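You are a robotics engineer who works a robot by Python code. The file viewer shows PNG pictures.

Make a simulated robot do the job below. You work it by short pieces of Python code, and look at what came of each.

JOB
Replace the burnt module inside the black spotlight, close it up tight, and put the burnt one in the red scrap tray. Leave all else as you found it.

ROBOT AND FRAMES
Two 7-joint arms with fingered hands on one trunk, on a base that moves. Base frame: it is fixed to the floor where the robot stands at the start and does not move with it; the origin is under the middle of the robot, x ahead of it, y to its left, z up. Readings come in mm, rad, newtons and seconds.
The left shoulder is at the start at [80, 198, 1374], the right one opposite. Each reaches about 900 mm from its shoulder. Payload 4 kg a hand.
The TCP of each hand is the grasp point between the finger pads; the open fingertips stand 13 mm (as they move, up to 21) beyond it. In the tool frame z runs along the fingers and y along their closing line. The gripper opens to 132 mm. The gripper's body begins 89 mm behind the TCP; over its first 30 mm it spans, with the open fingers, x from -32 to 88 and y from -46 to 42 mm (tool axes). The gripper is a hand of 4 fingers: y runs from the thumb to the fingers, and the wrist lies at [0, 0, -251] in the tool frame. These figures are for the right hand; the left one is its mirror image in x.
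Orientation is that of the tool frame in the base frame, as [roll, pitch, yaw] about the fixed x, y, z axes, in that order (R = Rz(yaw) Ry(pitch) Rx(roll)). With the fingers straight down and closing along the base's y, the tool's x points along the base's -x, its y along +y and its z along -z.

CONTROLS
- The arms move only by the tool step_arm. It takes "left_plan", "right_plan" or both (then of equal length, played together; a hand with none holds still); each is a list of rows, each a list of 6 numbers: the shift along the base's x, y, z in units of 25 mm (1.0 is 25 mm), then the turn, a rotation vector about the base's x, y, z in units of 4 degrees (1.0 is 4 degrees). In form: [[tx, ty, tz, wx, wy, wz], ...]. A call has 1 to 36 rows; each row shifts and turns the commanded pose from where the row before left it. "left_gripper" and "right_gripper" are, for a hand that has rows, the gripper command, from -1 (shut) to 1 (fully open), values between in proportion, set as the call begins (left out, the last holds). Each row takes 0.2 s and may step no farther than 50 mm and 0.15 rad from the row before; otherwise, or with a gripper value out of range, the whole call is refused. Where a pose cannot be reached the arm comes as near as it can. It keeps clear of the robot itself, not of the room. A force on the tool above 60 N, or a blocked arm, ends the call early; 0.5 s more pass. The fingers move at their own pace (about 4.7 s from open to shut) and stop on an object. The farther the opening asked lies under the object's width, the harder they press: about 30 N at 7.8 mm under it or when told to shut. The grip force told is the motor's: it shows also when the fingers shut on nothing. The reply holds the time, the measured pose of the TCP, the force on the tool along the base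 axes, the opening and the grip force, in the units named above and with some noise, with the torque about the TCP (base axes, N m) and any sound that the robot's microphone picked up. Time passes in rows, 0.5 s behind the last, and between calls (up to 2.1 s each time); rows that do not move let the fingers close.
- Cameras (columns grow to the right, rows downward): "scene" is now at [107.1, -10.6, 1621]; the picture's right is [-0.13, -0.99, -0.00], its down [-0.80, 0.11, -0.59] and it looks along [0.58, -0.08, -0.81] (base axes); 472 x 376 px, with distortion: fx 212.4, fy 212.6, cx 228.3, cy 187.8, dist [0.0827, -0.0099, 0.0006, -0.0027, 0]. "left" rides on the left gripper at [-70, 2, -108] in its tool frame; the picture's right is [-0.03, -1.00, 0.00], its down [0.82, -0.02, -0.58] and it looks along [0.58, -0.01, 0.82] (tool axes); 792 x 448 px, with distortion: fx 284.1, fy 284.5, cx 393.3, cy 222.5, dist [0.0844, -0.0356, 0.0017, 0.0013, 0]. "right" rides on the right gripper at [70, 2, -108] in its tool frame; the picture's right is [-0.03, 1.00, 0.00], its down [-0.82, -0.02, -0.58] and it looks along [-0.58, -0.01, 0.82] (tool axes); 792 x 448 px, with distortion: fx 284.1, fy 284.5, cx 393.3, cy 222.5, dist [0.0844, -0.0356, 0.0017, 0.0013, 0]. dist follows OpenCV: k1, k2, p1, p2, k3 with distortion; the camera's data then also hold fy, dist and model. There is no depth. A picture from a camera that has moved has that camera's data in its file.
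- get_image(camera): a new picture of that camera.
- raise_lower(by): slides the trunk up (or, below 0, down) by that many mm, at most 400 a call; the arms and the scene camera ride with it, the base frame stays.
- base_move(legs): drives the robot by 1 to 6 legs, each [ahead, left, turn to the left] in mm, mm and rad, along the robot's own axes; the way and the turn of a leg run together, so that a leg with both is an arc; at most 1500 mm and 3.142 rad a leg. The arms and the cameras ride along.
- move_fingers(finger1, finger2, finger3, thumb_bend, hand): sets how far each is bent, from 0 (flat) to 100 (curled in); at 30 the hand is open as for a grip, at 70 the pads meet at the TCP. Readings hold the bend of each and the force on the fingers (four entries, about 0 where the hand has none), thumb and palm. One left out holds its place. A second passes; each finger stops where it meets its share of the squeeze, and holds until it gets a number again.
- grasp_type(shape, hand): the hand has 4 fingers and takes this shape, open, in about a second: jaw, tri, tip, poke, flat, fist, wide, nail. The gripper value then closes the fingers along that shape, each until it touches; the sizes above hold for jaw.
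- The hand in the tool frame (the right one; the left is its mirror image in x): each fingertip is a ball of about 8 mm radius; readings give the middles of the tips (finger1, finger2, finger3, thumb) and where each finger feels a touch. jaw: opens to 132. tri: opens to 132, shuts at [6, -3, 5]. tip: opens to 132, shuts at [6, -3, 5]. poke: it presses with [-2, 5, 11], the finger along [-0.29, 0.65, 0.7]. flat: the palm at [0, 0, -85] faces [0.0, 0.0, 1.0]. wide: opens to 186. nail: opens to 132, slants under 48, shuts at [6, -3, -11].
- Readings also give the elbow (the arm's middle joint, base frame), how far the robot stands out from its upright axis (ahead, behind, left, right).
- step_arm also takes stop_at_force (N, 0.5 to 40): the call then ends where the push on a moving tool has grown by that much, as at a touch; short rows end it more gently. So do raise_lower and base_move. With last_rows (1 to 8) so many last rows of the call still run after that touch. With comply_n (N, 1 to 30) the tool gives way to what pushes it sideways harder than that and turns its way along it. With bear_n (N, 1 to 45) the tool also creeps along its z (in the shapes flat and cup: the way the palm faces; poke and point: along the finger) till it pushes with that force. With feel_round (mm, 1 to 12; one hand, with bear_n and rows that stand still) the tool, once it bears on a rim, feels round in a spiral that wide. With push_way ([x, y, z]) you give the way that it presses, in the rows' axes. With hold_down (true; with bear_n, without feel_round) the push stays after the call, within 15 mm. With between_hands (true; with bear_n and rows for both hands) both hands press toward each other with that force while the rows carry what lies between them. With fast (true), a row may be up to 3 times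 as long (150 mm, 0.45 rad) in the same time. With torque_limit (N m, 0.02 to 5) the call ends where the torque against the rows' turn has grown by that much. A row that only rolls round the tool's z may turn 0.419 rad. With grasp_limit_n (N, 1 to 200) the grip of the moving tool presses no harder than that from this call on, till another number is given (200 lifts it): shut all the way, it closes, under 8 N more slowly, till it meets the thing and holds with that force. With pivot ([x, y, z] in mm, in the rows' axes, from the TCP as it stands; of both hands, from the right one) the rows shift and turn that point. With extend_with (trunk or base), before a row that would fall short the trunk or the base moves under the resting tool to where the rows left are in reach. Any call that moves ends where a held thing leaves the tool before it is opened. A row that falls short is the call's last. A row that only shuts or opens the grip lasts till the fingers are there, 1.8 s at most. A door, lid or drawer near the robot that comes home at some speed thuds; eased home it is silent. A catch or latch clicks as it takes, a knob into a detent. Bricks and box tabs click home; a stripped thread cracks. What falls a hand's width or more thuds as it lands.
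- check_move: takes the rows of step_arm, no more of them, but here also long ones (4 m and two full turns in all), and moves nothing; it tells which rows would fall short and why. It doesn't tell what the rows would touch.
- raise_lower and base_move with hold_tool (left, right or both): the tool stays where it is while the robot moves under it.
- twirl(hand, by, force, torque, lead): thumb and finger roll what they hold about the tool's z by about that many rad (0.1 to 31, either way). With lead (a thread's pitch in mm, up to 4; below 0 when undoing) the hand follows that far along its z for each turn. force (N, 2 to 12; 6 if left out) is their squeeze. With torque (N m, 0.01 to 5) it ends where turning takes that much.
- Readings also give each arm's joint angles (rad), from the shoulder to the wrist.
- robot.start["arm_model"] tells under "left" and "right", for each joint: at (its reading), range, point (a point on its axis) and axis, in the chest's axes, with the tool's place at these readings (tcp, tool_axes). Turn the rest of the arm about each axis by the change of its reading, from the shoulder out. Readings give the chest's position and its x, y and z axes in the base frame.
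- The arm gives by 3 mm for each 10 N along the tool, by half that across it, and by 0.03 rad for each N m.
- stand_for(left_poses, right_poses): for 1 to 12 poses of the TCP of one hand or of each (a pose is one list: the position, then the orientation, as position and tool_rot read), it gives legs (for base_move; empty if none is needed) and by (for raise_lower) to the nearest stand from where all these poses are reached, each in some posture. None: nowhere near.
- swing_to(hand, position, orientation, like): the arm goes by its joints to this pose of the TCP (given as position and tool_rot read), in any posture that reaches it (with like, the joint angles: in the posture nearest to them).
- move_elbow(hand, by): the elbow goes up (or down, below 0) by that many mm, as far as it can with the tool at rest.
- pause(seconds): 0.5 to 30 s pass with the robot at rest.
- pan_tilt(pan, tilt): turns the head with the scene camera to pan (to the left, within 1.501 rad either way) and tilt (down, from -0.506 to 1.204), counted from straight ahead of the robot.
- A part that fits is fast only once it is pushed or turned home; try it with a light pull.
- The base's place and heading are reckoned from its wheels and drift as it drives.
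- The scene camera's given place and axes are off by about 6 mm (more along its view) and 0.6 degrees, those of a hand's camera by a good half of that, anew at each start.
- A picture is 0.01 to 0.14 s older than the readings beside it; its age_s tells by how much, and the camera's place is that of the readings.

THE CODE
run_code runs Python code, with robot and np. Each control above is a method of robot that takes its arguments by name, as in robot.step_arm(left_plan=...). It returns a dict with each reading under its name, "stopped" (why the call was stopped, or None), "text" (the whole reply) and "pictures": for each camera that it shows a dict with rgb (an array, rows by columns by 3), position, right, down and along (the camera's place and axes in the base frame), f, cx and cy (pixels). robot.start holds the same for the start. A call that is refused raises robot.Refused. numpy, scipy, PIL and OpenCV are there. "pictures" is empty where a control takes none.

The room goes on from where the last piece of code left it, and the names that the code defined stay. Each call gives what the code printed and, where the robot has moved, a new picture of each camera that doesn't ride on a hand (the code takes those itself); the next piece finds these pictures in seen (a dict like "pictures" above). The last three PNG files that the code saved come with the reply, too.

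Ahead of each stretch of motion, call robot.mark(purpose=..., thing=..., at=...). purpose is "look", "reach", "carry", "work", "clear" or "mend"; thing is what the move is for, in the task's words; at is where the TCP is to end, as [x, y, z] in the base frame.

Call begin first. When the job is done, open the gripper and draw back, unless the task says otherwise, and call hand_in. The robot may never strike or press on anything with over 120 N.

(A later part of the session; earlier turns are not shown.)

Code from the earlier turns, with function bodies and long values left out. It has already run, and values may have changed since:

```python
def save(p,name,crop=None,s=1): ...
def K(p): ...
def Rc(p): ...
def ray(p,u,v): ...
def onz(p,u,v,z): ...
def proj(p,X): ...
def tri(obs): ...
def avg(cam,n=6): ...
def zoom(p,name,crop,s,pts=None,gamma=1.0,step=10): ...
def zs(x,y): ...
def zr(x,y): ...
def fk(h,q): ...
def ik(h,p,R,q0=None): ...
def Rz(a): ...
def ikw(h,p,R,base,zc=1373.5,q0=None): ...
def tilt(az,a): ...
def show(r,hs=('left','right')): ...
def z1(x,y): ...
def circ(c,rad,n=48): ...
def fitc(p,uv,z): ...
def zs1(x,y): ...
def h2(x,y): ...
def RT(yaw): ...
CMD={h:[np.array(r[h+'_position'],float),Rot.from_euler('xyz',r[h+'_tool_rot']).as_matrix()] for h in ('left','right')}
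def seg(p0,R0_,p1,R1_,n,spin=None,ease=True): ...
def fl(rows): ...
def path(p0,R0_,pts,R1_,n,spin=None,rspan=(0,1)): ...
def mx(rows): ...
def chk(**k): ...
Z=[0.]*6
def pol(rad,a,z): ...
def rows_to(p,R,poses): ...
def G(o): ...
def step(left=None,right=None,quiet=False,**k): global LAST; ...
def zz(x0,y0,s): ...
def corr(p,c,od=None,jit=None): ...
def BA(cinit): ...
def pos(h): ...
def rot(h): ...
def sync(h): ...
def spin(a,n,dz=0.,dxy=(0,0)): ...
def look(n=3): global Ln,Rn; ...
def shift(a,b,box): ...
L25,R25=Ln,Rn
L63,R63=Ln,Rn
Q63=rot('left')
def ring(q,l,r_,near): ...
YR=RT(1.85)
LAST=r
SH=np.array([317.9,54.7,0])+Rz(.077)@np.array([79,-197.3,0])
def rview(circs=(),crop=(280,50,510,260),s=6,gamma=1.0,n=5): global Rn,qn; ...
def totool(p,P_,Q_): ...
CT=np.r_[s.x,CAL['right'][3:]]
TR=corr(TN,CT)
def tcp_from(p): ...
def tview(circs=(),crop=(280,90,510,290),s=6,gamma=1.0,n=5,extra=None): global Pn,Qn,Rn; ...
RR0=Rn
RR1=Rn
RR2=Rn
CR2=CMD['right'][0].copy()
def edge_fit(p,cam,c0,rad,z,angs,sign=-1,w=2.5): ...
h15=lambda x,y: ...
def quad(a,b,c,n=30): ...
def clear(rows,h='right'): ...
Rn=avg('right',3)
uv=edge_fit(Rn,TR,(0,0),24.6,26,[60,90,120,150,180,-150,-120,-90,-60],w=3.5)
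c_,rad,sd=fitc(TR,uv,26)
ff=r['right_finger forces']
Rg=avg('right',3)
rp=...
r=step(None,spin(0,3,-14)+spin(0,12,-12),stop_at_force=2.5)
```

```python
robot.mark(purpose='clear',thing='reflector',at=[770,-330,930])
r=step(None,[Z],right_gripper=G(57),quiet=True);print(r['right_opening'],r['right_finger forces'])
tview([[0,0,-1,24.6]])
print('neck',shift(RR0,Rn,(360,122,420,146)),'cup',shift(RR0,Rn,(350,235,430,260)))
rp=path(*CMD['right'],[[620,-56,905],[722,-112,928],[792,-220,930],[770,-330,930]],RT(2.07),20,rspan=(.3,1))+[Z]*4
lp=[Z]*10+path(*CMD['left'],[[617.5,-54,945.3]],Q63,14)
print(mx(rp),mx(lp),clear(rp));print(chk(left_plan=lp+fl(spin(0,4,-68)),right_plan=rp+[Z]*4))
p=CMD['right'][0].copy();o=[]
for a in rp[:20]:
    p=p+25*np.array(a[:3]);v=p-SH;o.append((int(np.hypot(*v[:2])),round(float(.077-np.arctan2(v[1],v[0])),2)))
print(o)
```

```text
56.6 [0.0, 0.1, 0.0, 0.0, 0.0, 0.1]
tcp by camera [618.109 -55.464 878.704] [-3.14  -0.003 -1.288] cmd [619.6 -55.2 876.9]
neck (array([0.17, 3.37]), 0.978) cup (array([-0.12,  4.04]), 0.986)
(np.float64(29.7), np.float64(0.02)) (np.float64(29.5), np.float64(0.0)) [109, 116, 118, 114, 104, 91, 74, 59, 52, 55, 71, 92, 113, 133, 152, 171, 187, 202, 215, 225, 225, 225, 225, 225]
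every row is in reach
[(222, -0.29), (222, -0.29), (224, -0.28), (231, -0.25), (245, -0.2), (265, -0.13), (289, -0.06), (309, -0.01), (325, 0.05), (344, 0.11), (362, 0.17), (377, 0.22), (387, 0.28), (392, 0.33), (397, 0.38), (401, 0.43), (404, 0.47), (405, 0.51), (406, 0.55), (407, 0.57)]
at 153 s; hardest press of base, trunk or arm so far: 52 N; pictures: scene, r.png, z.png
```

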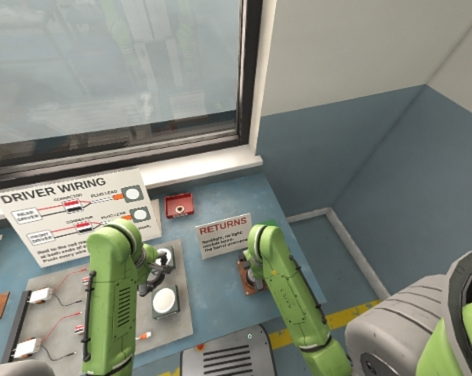

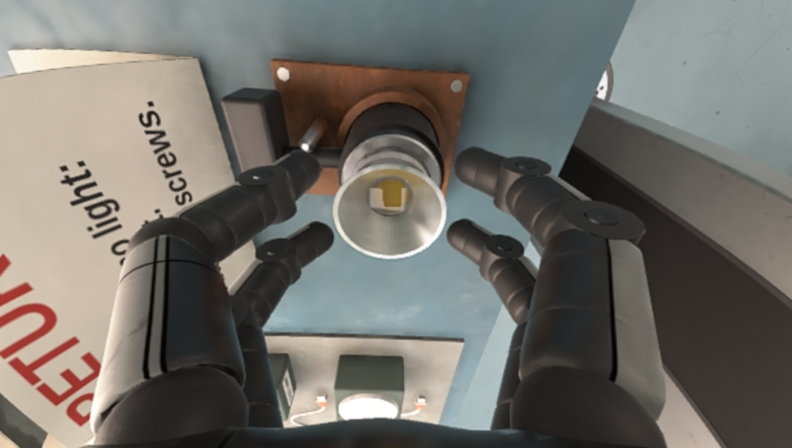

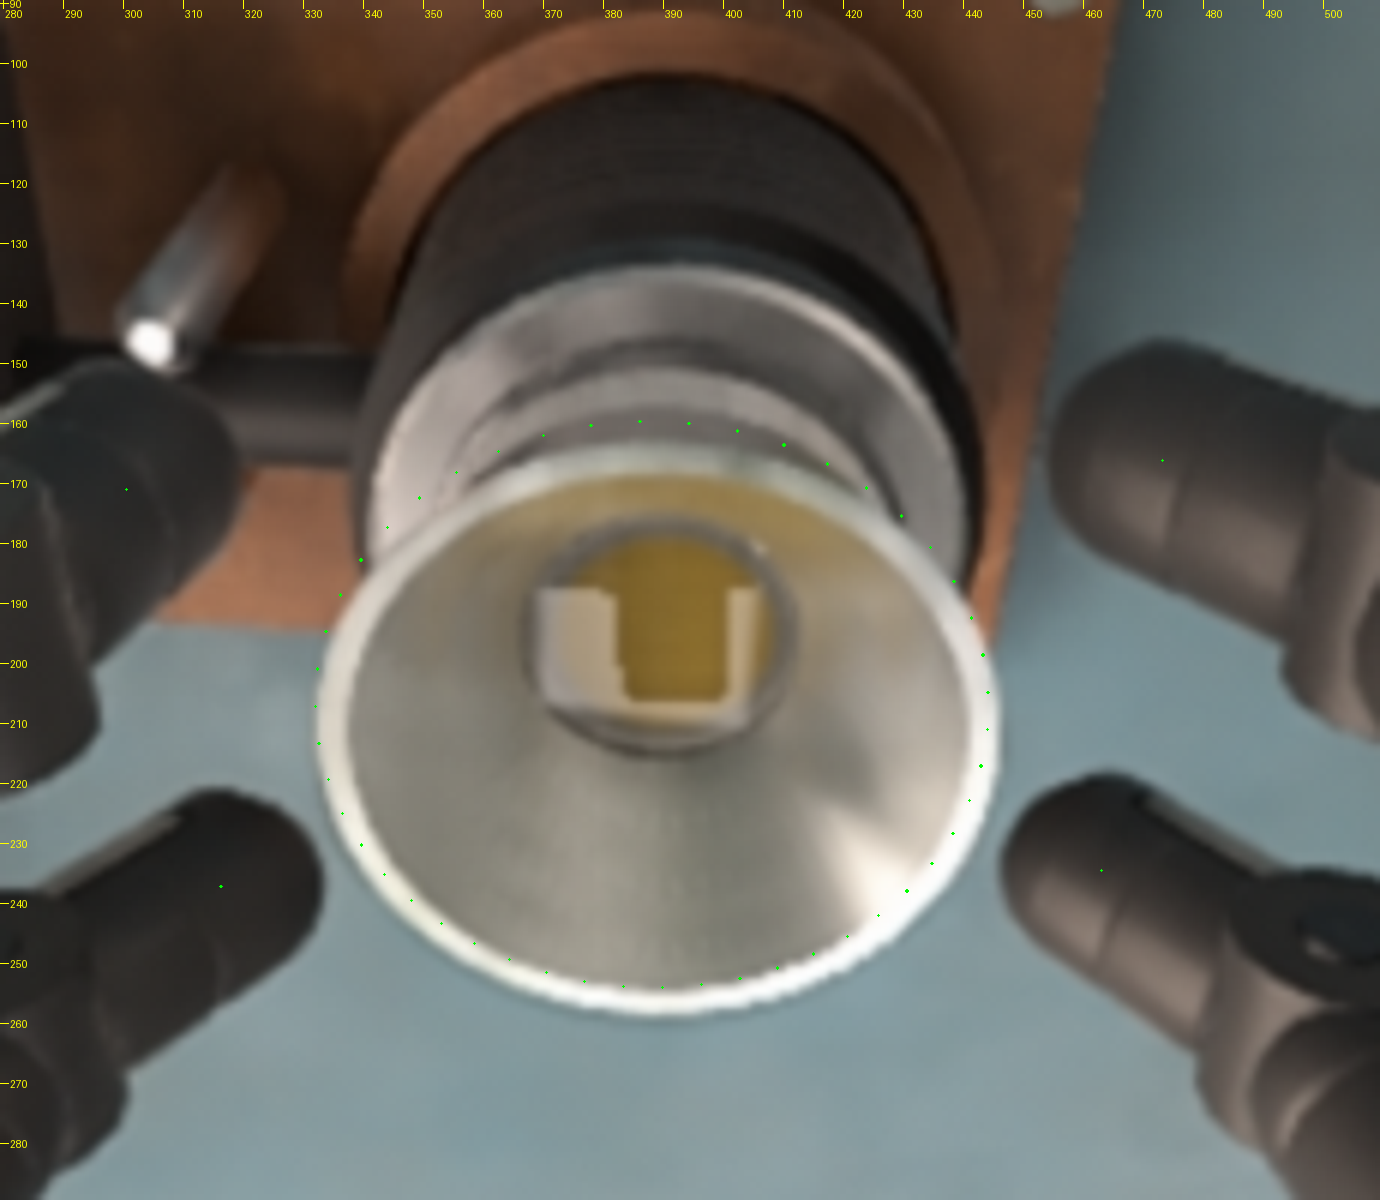

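```python
robot.mark(purpose='carry',thing='barrel of the black spotlight',at=[617.5,-54,879])
r=step(lp,rp,right_gripper=1)
Ln=avg('left',5);RP=avg('right',6)
save(Ln,'l.png',None,1.5);c=proj(corr(RP,CT),[618,-54,850])[0].astype(int);print(c)
RCROP=(c[0]-85,c[1]-80,c[0]+85,min(448,c[1]+75))
zoom(RP,'r.png',RCROP,7,gamma=0.8)
for nm,b in (('neck',(356,86,430,120)),('s1',(400,37,418,56)),('s2',(300,109,318,125)),('s3',(439,121,454,137)),('barrel',(345,240,440,274)),('cup',(374,180,408,192))): print(nm,shift(L63,Ln,b))
print(L63['position'],Ln['position'])
```

```text
t 159.7 stopped None base [316.9, 52.8, 0.077] chest [319.1, 53.3, 1380.9]
left position=[617.9, -54.0, 944.6] tool_rot=[3.137, 0.003, 1.212] ft_force=[0.3, 0.1, -0.3] torque=[0.0, 0.01, -0.01] opening=40.9 finger_force=30.4 finger forces=[28.7, 31.5, 31.1, 0.0, 29.4, 0.0] joint angles=[-1.0, -0.127, 0.698, 1.466, 1.946, 2.751, 2.513]
right position=[769.0, -329.1, 929.9] tool_rot=[-3.14, 0.005, -1.076] ft_force=[-0.8, 0.2, -0.3] torque=[0.0, 0.0, -0.03] opening=131.6 finger_force=0.0 finger forces=[0.1, 0.0, 0.0, 0.0, 0.0, 0.0] joint angles=[0.574, -0.213, 0.97, 1.141, 2.204, 2.443, -1.934]
  > left_touch: [[-16.0, 23.9, 4.0], [16.0, 25.4, 5.0], [15.9, -24.0, 4.4], [-17.5, -22.9, 5.5]]
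  > left joints allow a turn about the tool's z of: [5.934, -0.524]
  > right joints allow a turn about the tool's z of: [5.236, -1.222]
  > hardest press of base, trunk or arm so far: 52 N
  > stops so far: 2
[398 378]
neck (array([-0.33,  0.27]), 0.987)
s1 (array([ 0.93, -0.5 ]), 0.981)
s2 (array([-0.01, -0.78]), 0.989)
s3 (array([ 0.48, -0.04]), 0.982)
barrel (array([-0.13, -0.02]), 0.997)
cup (array([-1.  ,  0.38]), 0.97)
[ 594.8 -118.9 1054.3] [ 594.6 -119.7 1053. ]
at 160 s; hardest press of base, trunk or arm so far: 52 N; pictures: scene, l.png, r.png
```

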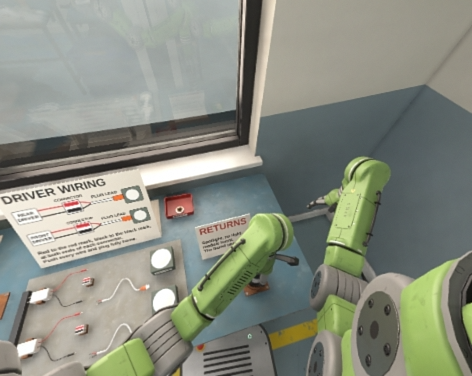

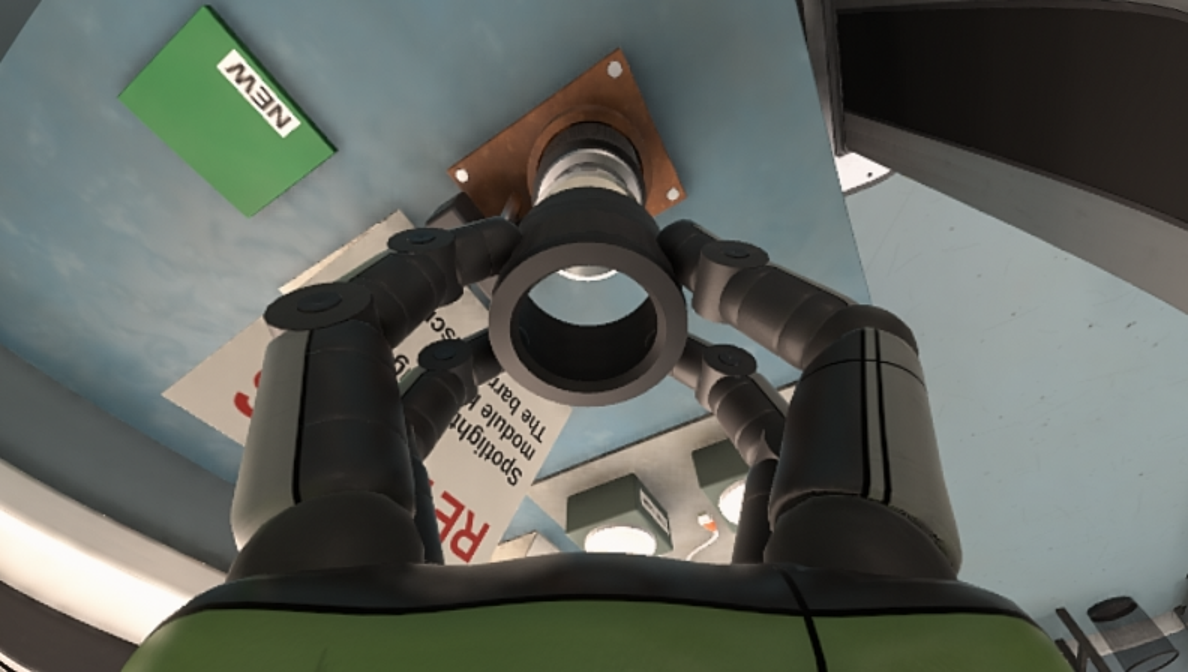

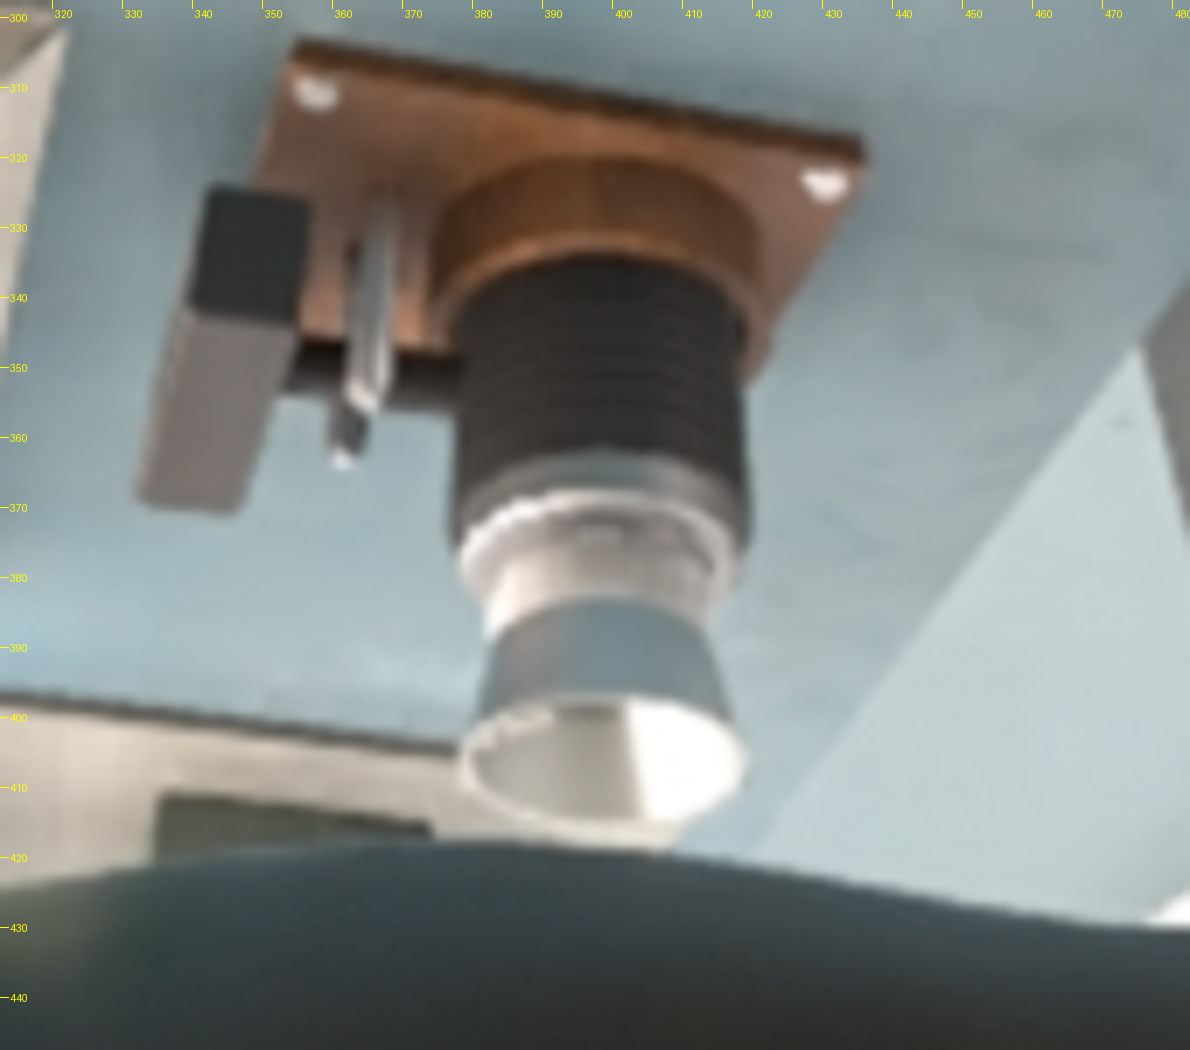

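```python
def look(n=4):
    global Ln,Rn
    Ln=avg('left',n);Rn=avg('right',n)
    zoom(Ln,'l.png',(200,20,590,300),3,gamma=0.75,step=20);zoom(Rn,'r.png',RCROP,5,gamma=0.55)
BLK=(330,342,355,374)
d=Q63@np.array([0,.35,0])
r=step(spin(0,5,-24,d[:2])+spin(0,6,-14.5),stop_at_force=2.5)
look()
for nm,b in (('neck',(352,92,432,122)),('barrel',(345,240,440,274)),('cup',(356,195,430,225))): print(nm,shift(L25,Ln,b))
```

```text
t 162.4 stopped None base [316.9, 52.8, 0.077] chest [319.2, 53.2, 1380.9]
left position=[618.1, -53.8, 907.4] tool_rot=[3.139, 0.002, 1.211] ft_force=[0.3, 0.2, -1.0] torque=[0.0, -0.04, -0.05] opening=40.8 finger_force=30.0 finger forces=[28.6, 32.5, 31.9, 0.1, 31.7, 0.1] joint angles=[-1.0, -0.058, 0.496, 1.527, 2.105, 2.566, 2.67]
  > left_touch: [[-15.6, 24.0, 4.3], [16.3, 24.8, 4.8], [15.9, -24.1, 4.2], [-16.2, -23.1, 4.7]]
  > left joints allow a turn about the tool's z of: [6.109, -0.349]
  > hardest press of base, trunk or arm so far: 52 N
  > stops so far: 2
neck (array([ 0.43, -0.41]), 0.985)
barrel (array([0.48, 0.26]), 0.995)
cup (array([ 0.32, -0.67]), 0.989)
at 162 s; hardest press of base, trunk or arm so far: 52 N; pictures: scene, l.png, r.png
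```

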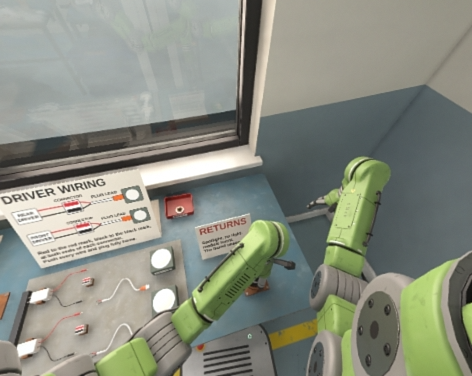

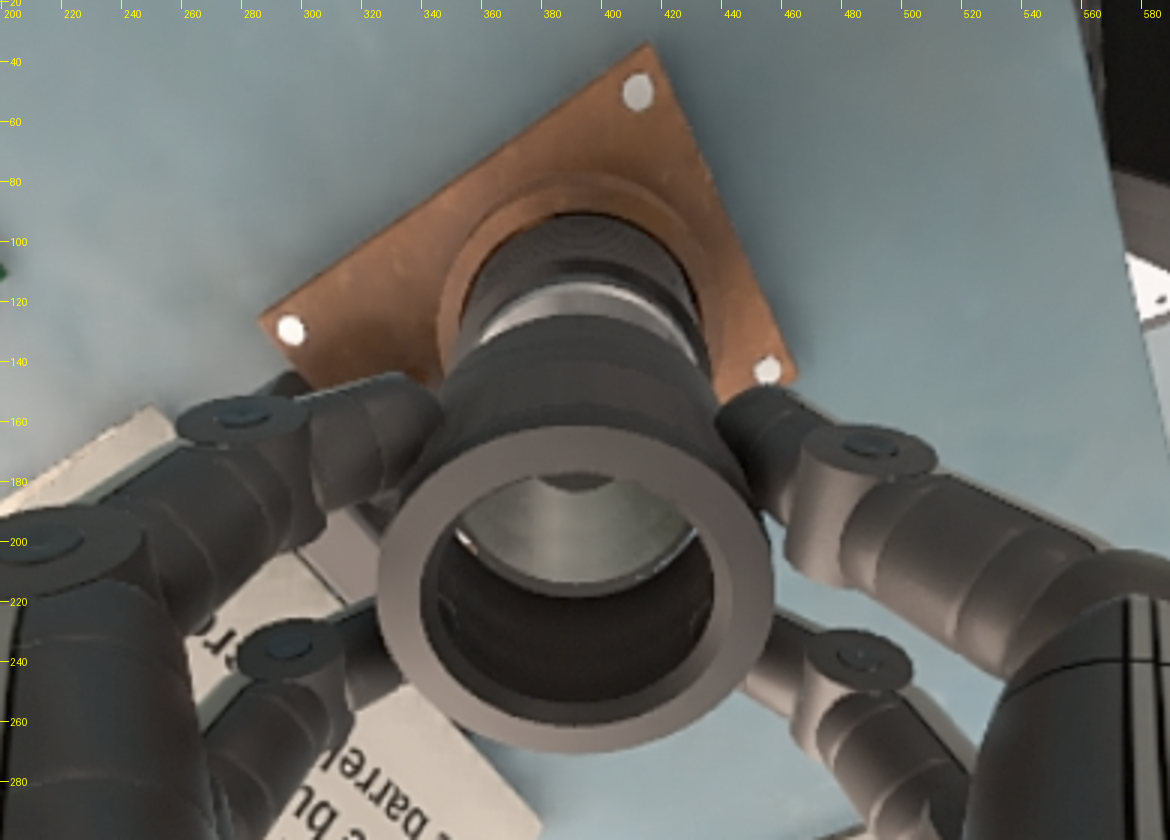

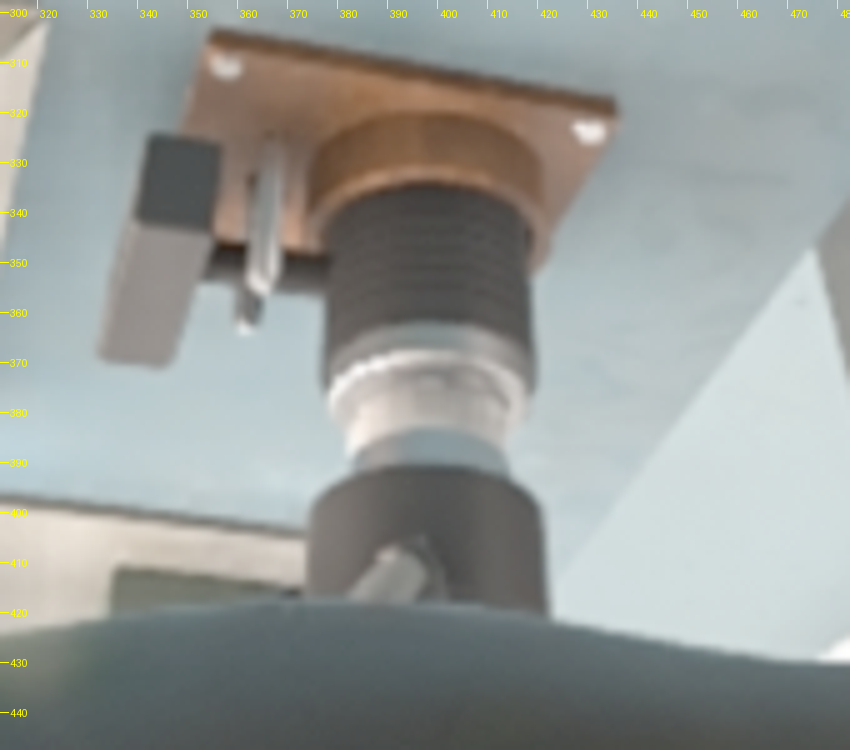

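```python
r=step(spin(0,4,-19)+spin(0,12,-12),stop_at_force=4)
look()
print(shift(RP,Rn,BLK))
```

```text
t 166.1 stopped stopped in row 16 (left hand): the force on the tool changed by as much as was asked; the commanded pose now lies on the row's line, as far along as the tool got base [316.9, 52.8, 0.077] chest [319.1, 53.1, 1380.9]
left position=[617.5, -55.5, 879.3] tool_rot=[3.139, 0.002, 1.211] ft_force=[-0.8, -0.5, -1.6] torque=[0.0, 0.03, 0.0] opening=40.8 finger_force=29.5 finger forces=[28.9, 32.4, 31.9, 0.0, 32.0, 0.0] joint angles=[-1.002, -0.028, 0.391, 1.532, 2.217, 2.421, 2.782]
  > left_touch: [[-15.5, 23.1, 3.2], [16.3, 24.8, 5.4], [17.0, -23.9, 4.0], [-16.2, -23.0, 5.3]]
  > left joints allow a turn about the tool's z of: [6.109, -0.175]
  > hardest press of base, trunk or arm so far: 52 N
  > stops so far: 2
  > stopped in row 16 (left hand): the force on the tool changed by as much as was asked; the commanded pose now lies on the row's line, as far along as the tool got
(array([-0.05, -0.25]), 0.994)
at 166 s; hardest press of base, trunk or arm so far: 52 N; pictures: scene, l.png, r.png
```

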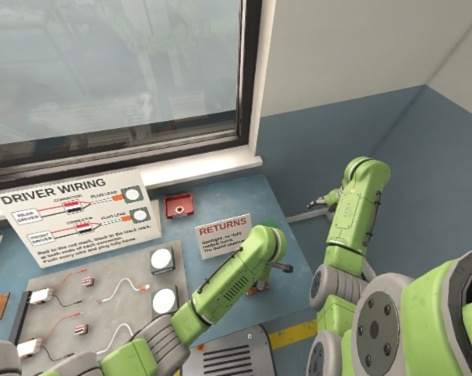

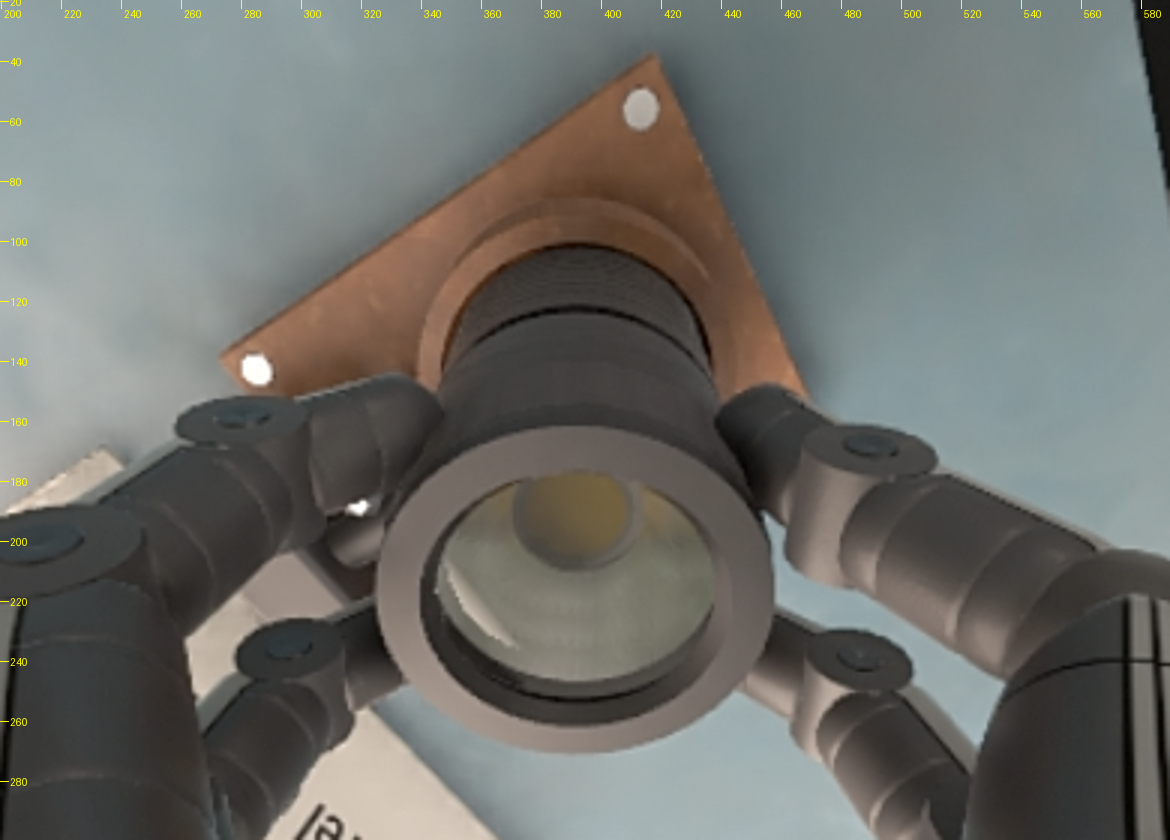

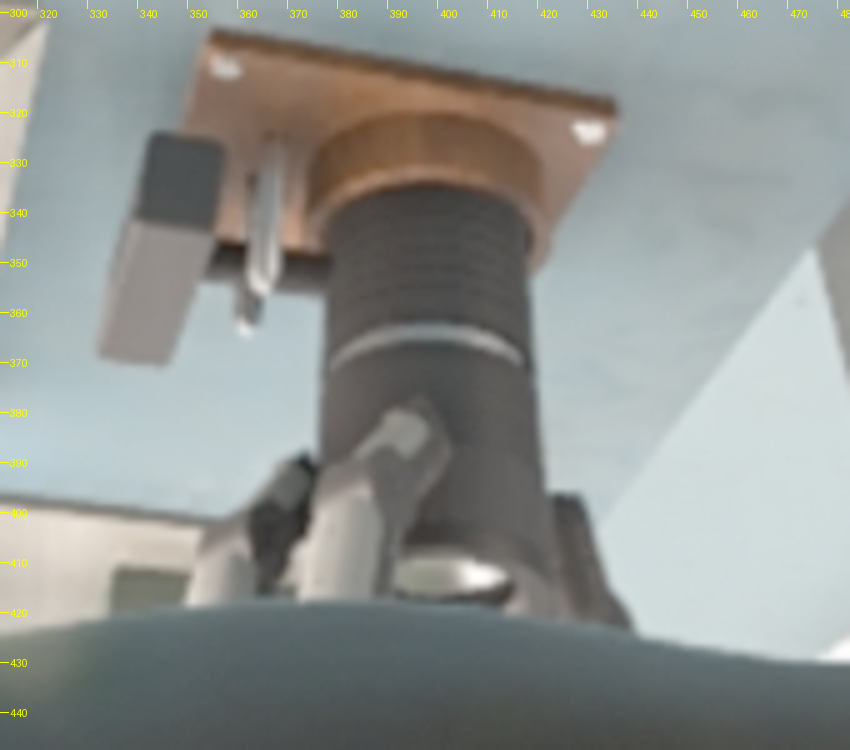

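```python
robot.mark(purpose='work',thing='barrel of the black spotlight',at=[617.5,-55,875])
LT0,RT0=Ln,Rn
r=step(spin(-.6,4,-1.2)+spin(-5.0,16,-1.2)+[Z]*2,torque_limit=0.6)
look();print(shift(RP,Rn,BLK))
```

```text
t 171.0 stopped None base [316.9, 52.8, 0.077] chest [318.7, 53.6, 1380.9]
left position=[617.0, -56.1, 877.4] tool_rot=[3.141, 0.001, 1.892] ft_force=[0.2, -0.1, 4.3] torque=[-0.04, -0.02, 0.05] opening=40.8 finger_force=30.3 finger forces=[29.3, 32.9, 32.6, 0.0, 32.0, 0.0] joint angles=[-1.004, -0.337, 1.065, 0.988, 2.409, 2.124, -2.625]
  > left_mean force: [-0.24, -0.18, 3.66]
  > left_touch: [[-15.9, 24.2, 3.9], [16.6, 24.9, 4.5], [15.8, -23.4, 3.7], [-15.4, -23.0, 4.7]]
  > right_mean force: [-0.28, 0.03, 0.19]
  > left joints allow a turn about the tool's z of: [0.524, -5.76]
  > hardest press of base, trunk or arm so far: 52 N
  > stops so far: 2
(array([ 0.11, -0.72]), 0.991)
at 171 s; hardest press of base, trunk or arm so far: 52 N; pictures: scene, l.png, r.png
```

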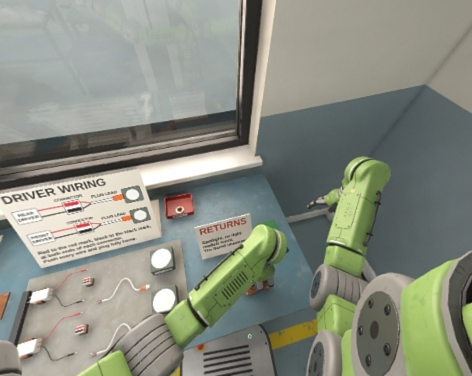

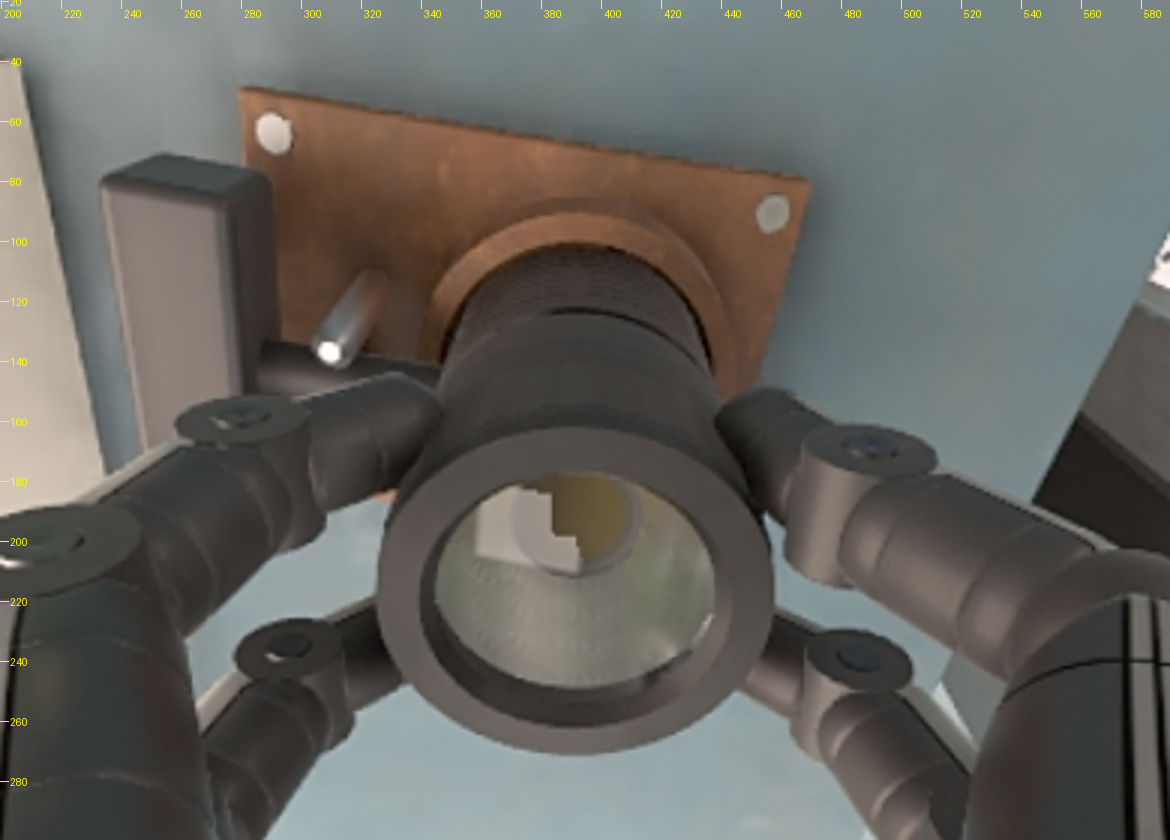

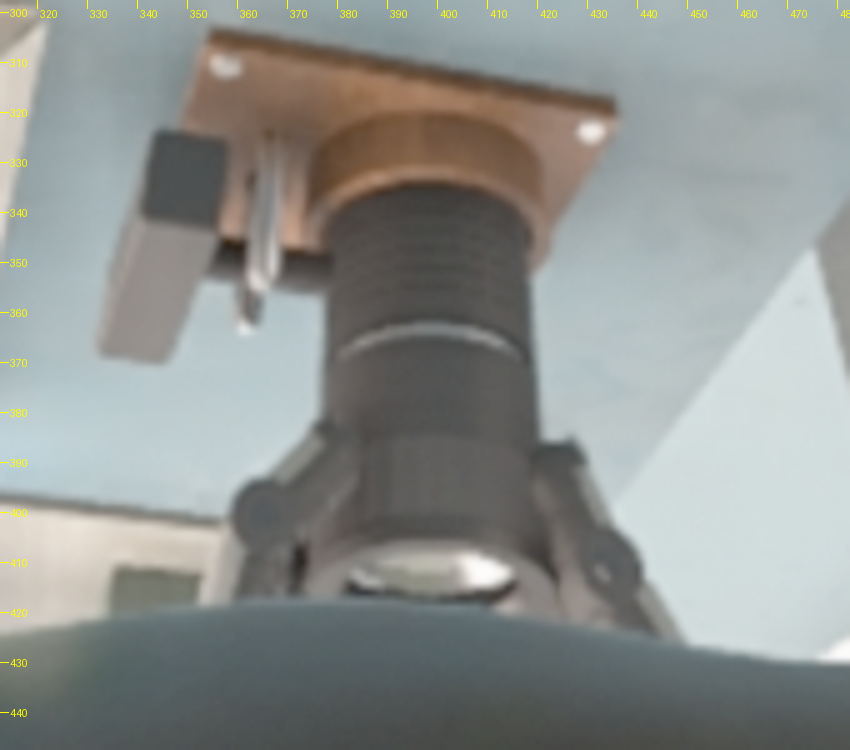

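```python
def rewind(a,dz=0,dxy=(0,0)):
    r=step([Z,Z]+spin(a,int(np.ceil(a/.405)),dz,dxy),left_gripper=G(64),quiet=True);print('back',r['stopped'],pos('left'))
    if r['stopped']: return False
    r=step([Z],left_gripper=-1,quiet=True);print('grip',r['left_opening'],r['left_finger forces'],pos('left'),r['left_ft_force'])
    return not r['stopped']
for k in range(2):
    if not rewind(5.6,0,(0.2,0.8) if k==0 else (0,0)): break
    r=step(spin(-5.6,16,-1.6),torque_limit=0.6,quiet=True)
    print('turn',r['stopped'],pos('left'),r['left_tool_rot'],r['left_ft_force'],r['left_torque'])
    if r['stopped']: break
show(r,['left']);look();print(shift(RP,Rn,BLK))
```

```text
back None [618.5 -52.9 876.3]
grip 42.6 [28.9, 29.6, 26.6, 0.0, 27.8, 0.1] [618.  -54.1 875.9] [0.4, 0.2, -0.1]
turn None [618.9 -53.3 874.1] [-3.141, -0.001, 1.897] [0.0, 0.6, 0.2] [0.06, 0.11, 0.02]
back None [618.6 -53.  873.9]
grip 42.1 [28.5, 26.9, 26.3, 0.0, 26.8, 0.1] [618.7 -53.3 874.9] [-0.5, 1.9, -0.4]
turn None [616.9 -53.1 874.1] [3.14, -0.002, 1.9] [-0.6, 2.1, -0.2] [0.0, 0.06, 0.03]
t 192.9 stopped None base [316.9, 52.9, 0.077] chest [318.8, 54.6, 1384.7]
left position=[616.9, -53.1, 874.1] tool_rot=[3.14, -0.002, 1.9] ft_force=[-0.6, 2.1, -0.2] torque=[0.0, 0.06, 0.03] opening=42.2 finger_force=30.3 finger forces=[28.9, 28.8, 28.2, 0.0, 30.3, 0.0] joint angles=[-1.002, -0.29, 0.942, 1.077, 2.393, 2.149, -2.634]
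  > left_touch: [[-16.6, 25.1, 5.4], [16.2, 23.6, 4.4], [15.0, -23.4, 3.7], [-16.5, -24.1, 4.2]]
  > left joints allow a turn about the tool's z of: [0.349, -5.76]
  > hardest press of base, trunk or arm so far: 52 N
  > stops so far: 2
(array([-0.1, -0.6]), 0.99)
at 193 s; hardest press of base, trunk or arm so far: 52 N; pictures: scene, l.png, r.png
```

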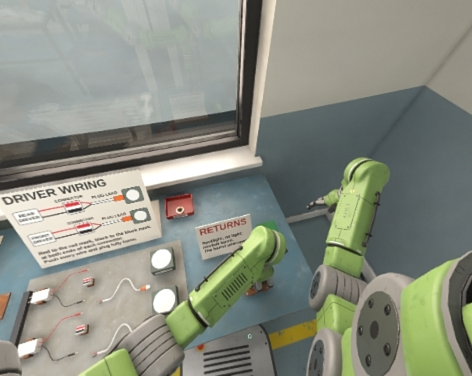

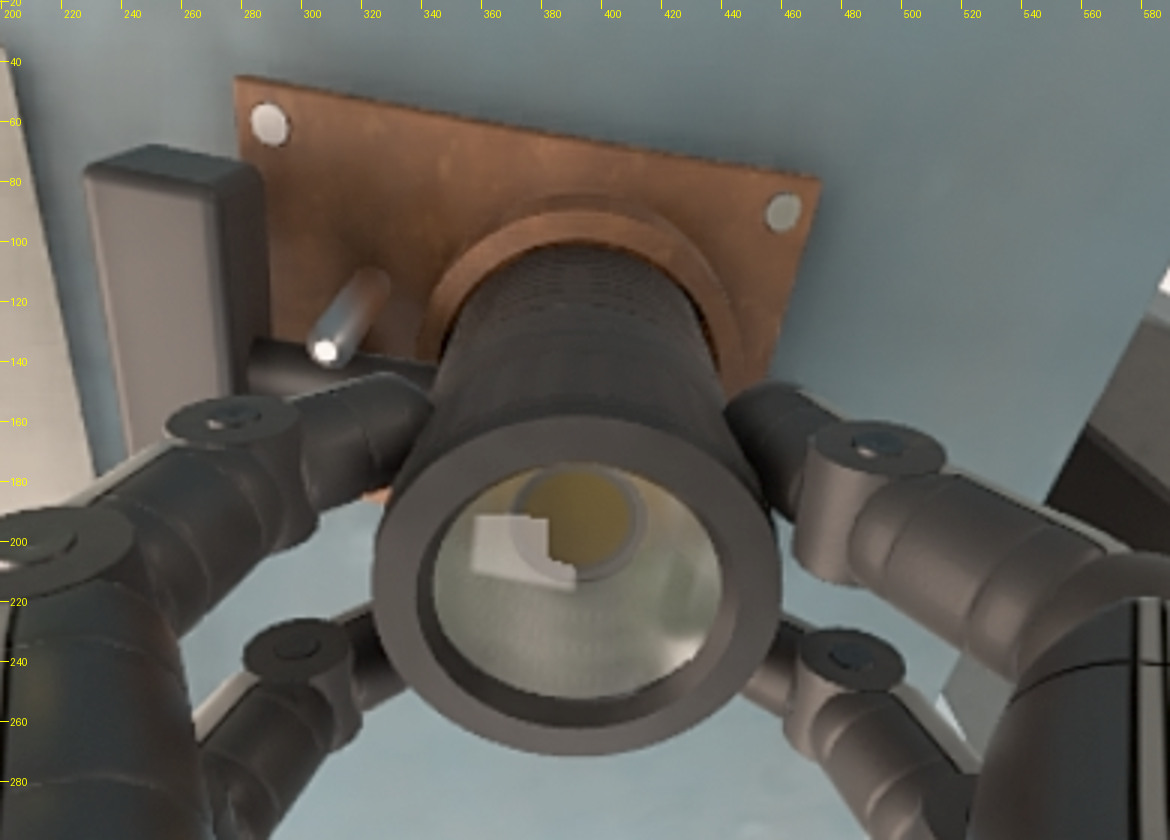

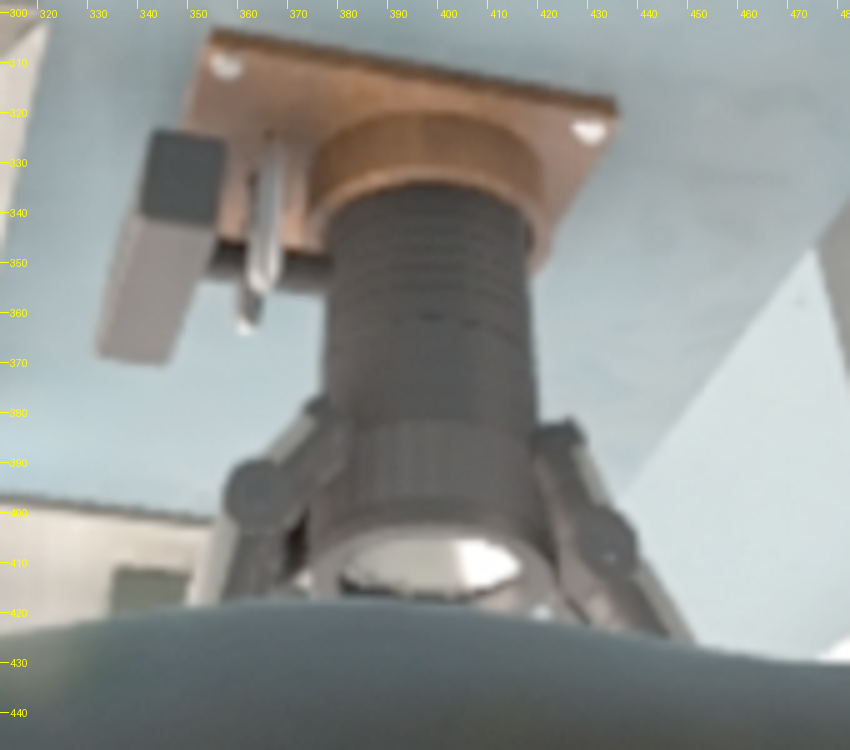

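```python
if rewind(3.6,0.5,(0,-0.7)):
    Y0=LAST['left_tool_rot'][2];LG=avg('left',4)
    r=step(spin(-3.5,24,-0.9),torque_limit=0.6)
    print('turned',(Y0-r['left_tool_rot'][2])%(2*np.pi))
look();print(shift(RP,Rn,BLK))
```

```text
back None [617.  -54.7 874.9]
grip 40.5 [29.6, 29.2, 26.7, 0.0, 26.2, 0.1] [617.5 -52.5 873.2] [-0.2, -0.1, -0.2]
t 202.3 stopped stopped in row 17 (left hand): the torque grew by the amount asked; the commanded pose is now the measured one base [316.9, 52.8, 0.077] chest [319.4, 53.9, 1383.7]
left position=[619.1, -54.6, 872.8] tool_rot=[3.135, -0.004, -3.01] ft_force=[0.9, -0.2, -0.2] torque=[-0.04, 0.01, 0.03] opening=39.9 finger_force=29.5 finger forces=[29.6, 32.6, 33.3, 0.1, 35.5, 0.0] joint angles=[-0.998, -0.204, 0.764, 1.222, 2.339, 2.241, -1.318]
  > left_touch: [[-15.9, 23.0, 3.7], [15.7, 25.4, 4.9], [15.8, -24.0, 5.5], [-16.8, -22.4, 4.0]]
  > left joints allow a turn about the tool's z of: [1.745, -4.363]
  > hardest press of base, trunk or arm so far: 52 N
  > stops so far: 2
  > stopped in row 17 (left hand): the torque grew by the amount asked; the commanded pose is now the measured one
turned 2.226
(array([0.11, 0.33]), 0.99)
at 202 s; hardest press of base, trunk or arm so far: 52 N; pictures: scene, l.png, r.png
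```

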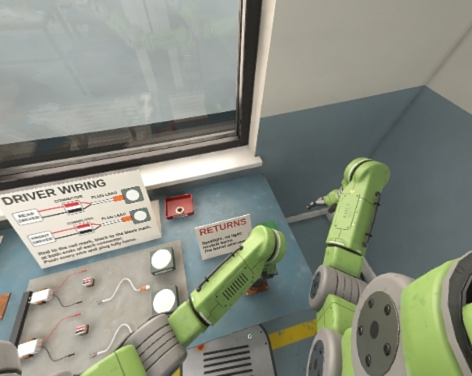

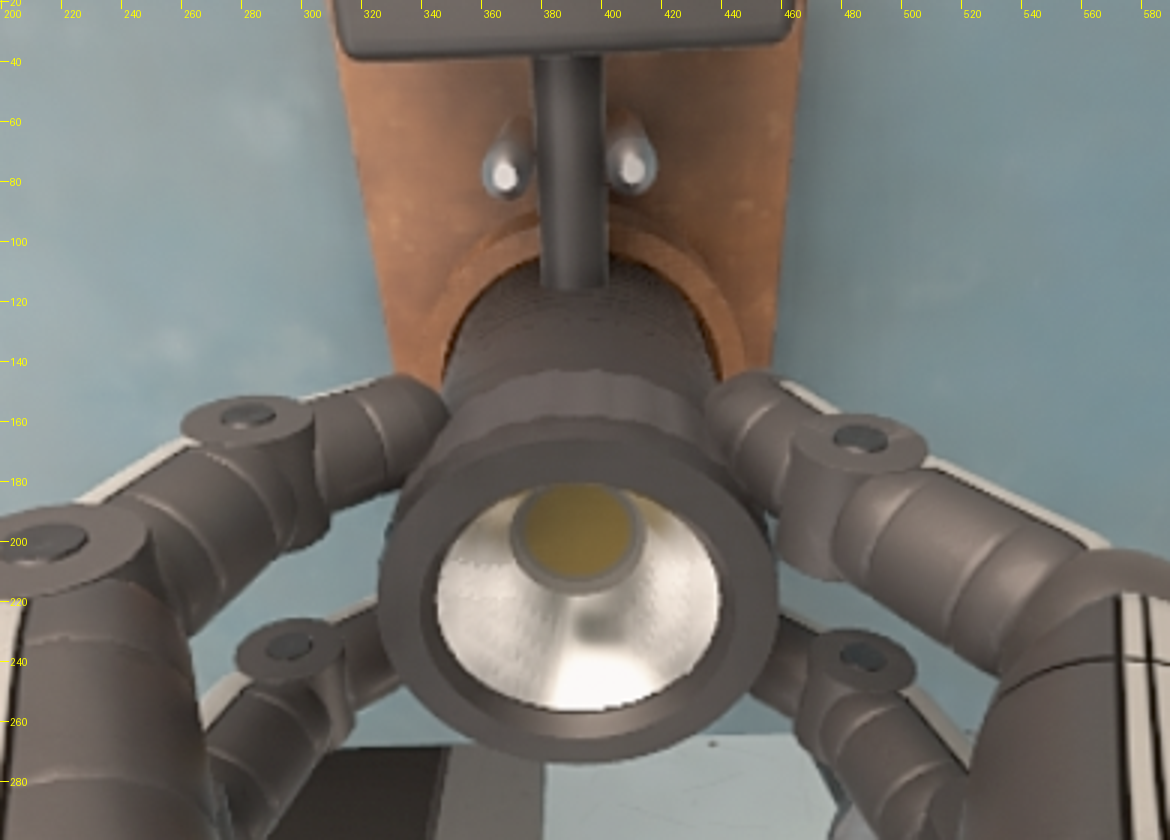

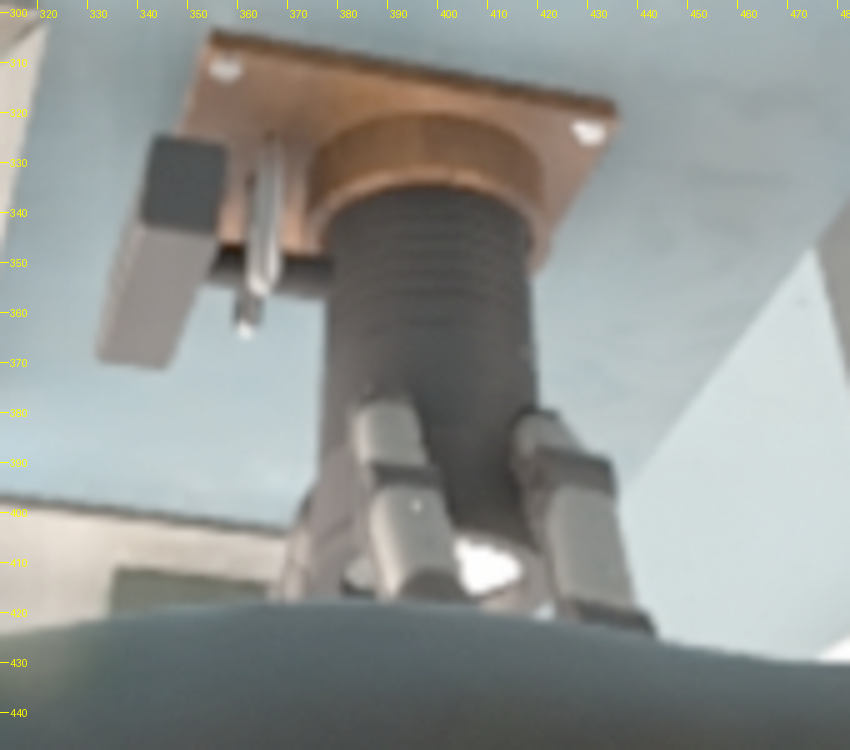

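```python
Y1=LAST['left_tool_rot'][2]
r=step(spin(-.36,12,-0.4),torque_limit=0.9)
print('turned',(Y1-r['left_tool_rot'][2]+np.pi)%(2*np.pi)-np.pi)
look();print(shift(RP,Rn,BLK))
```

```text
t 203.7 stopped stopped in row 4 (left hand): the torque grew by the amount asked; the commanded pose is now the measured one base [316.9, 52.8, 0.077] chest [319.0, 54.4, 1383.7]
left position=[617.7, -54.0, 873.0] tool_rot=[3.14, -0.005, -3.061] ft_force=[1.4, 1.0, -0.5] torque=[-0.09, 0.0, 0.73] opening=39.9 finger_force=30.2 finger forces=[27.9, 37.8, 31.9, 0.0, 40.2, 0.0] joint angles=[-0.995, -0.208, 0.77, 1.218, 2.344, 2.236, -1.367]
  > left_touch: [[-15.6, 23.1, 4.5], [15.8, 25.2, 5.1], [15.8, -24.8, 4.8], [-16.9, -22.3, 4.4]]
  > left joints allow a turn about the tool's z of: [1.745, -4.538]
  > hardest press of base, trunk or arm so far: 52 N
  > stops so far: 2
  > stopped in row 4 (left hand): the torque grew by the amount asked; the commanded pose is now the measured one
turned 0.051000000000000156
(array([-0.23, -0.58]), 0.985)
at 204 s; hardest press of base, trunk or arm so far: 52 N; pictures: scene, l.png, r.png
```

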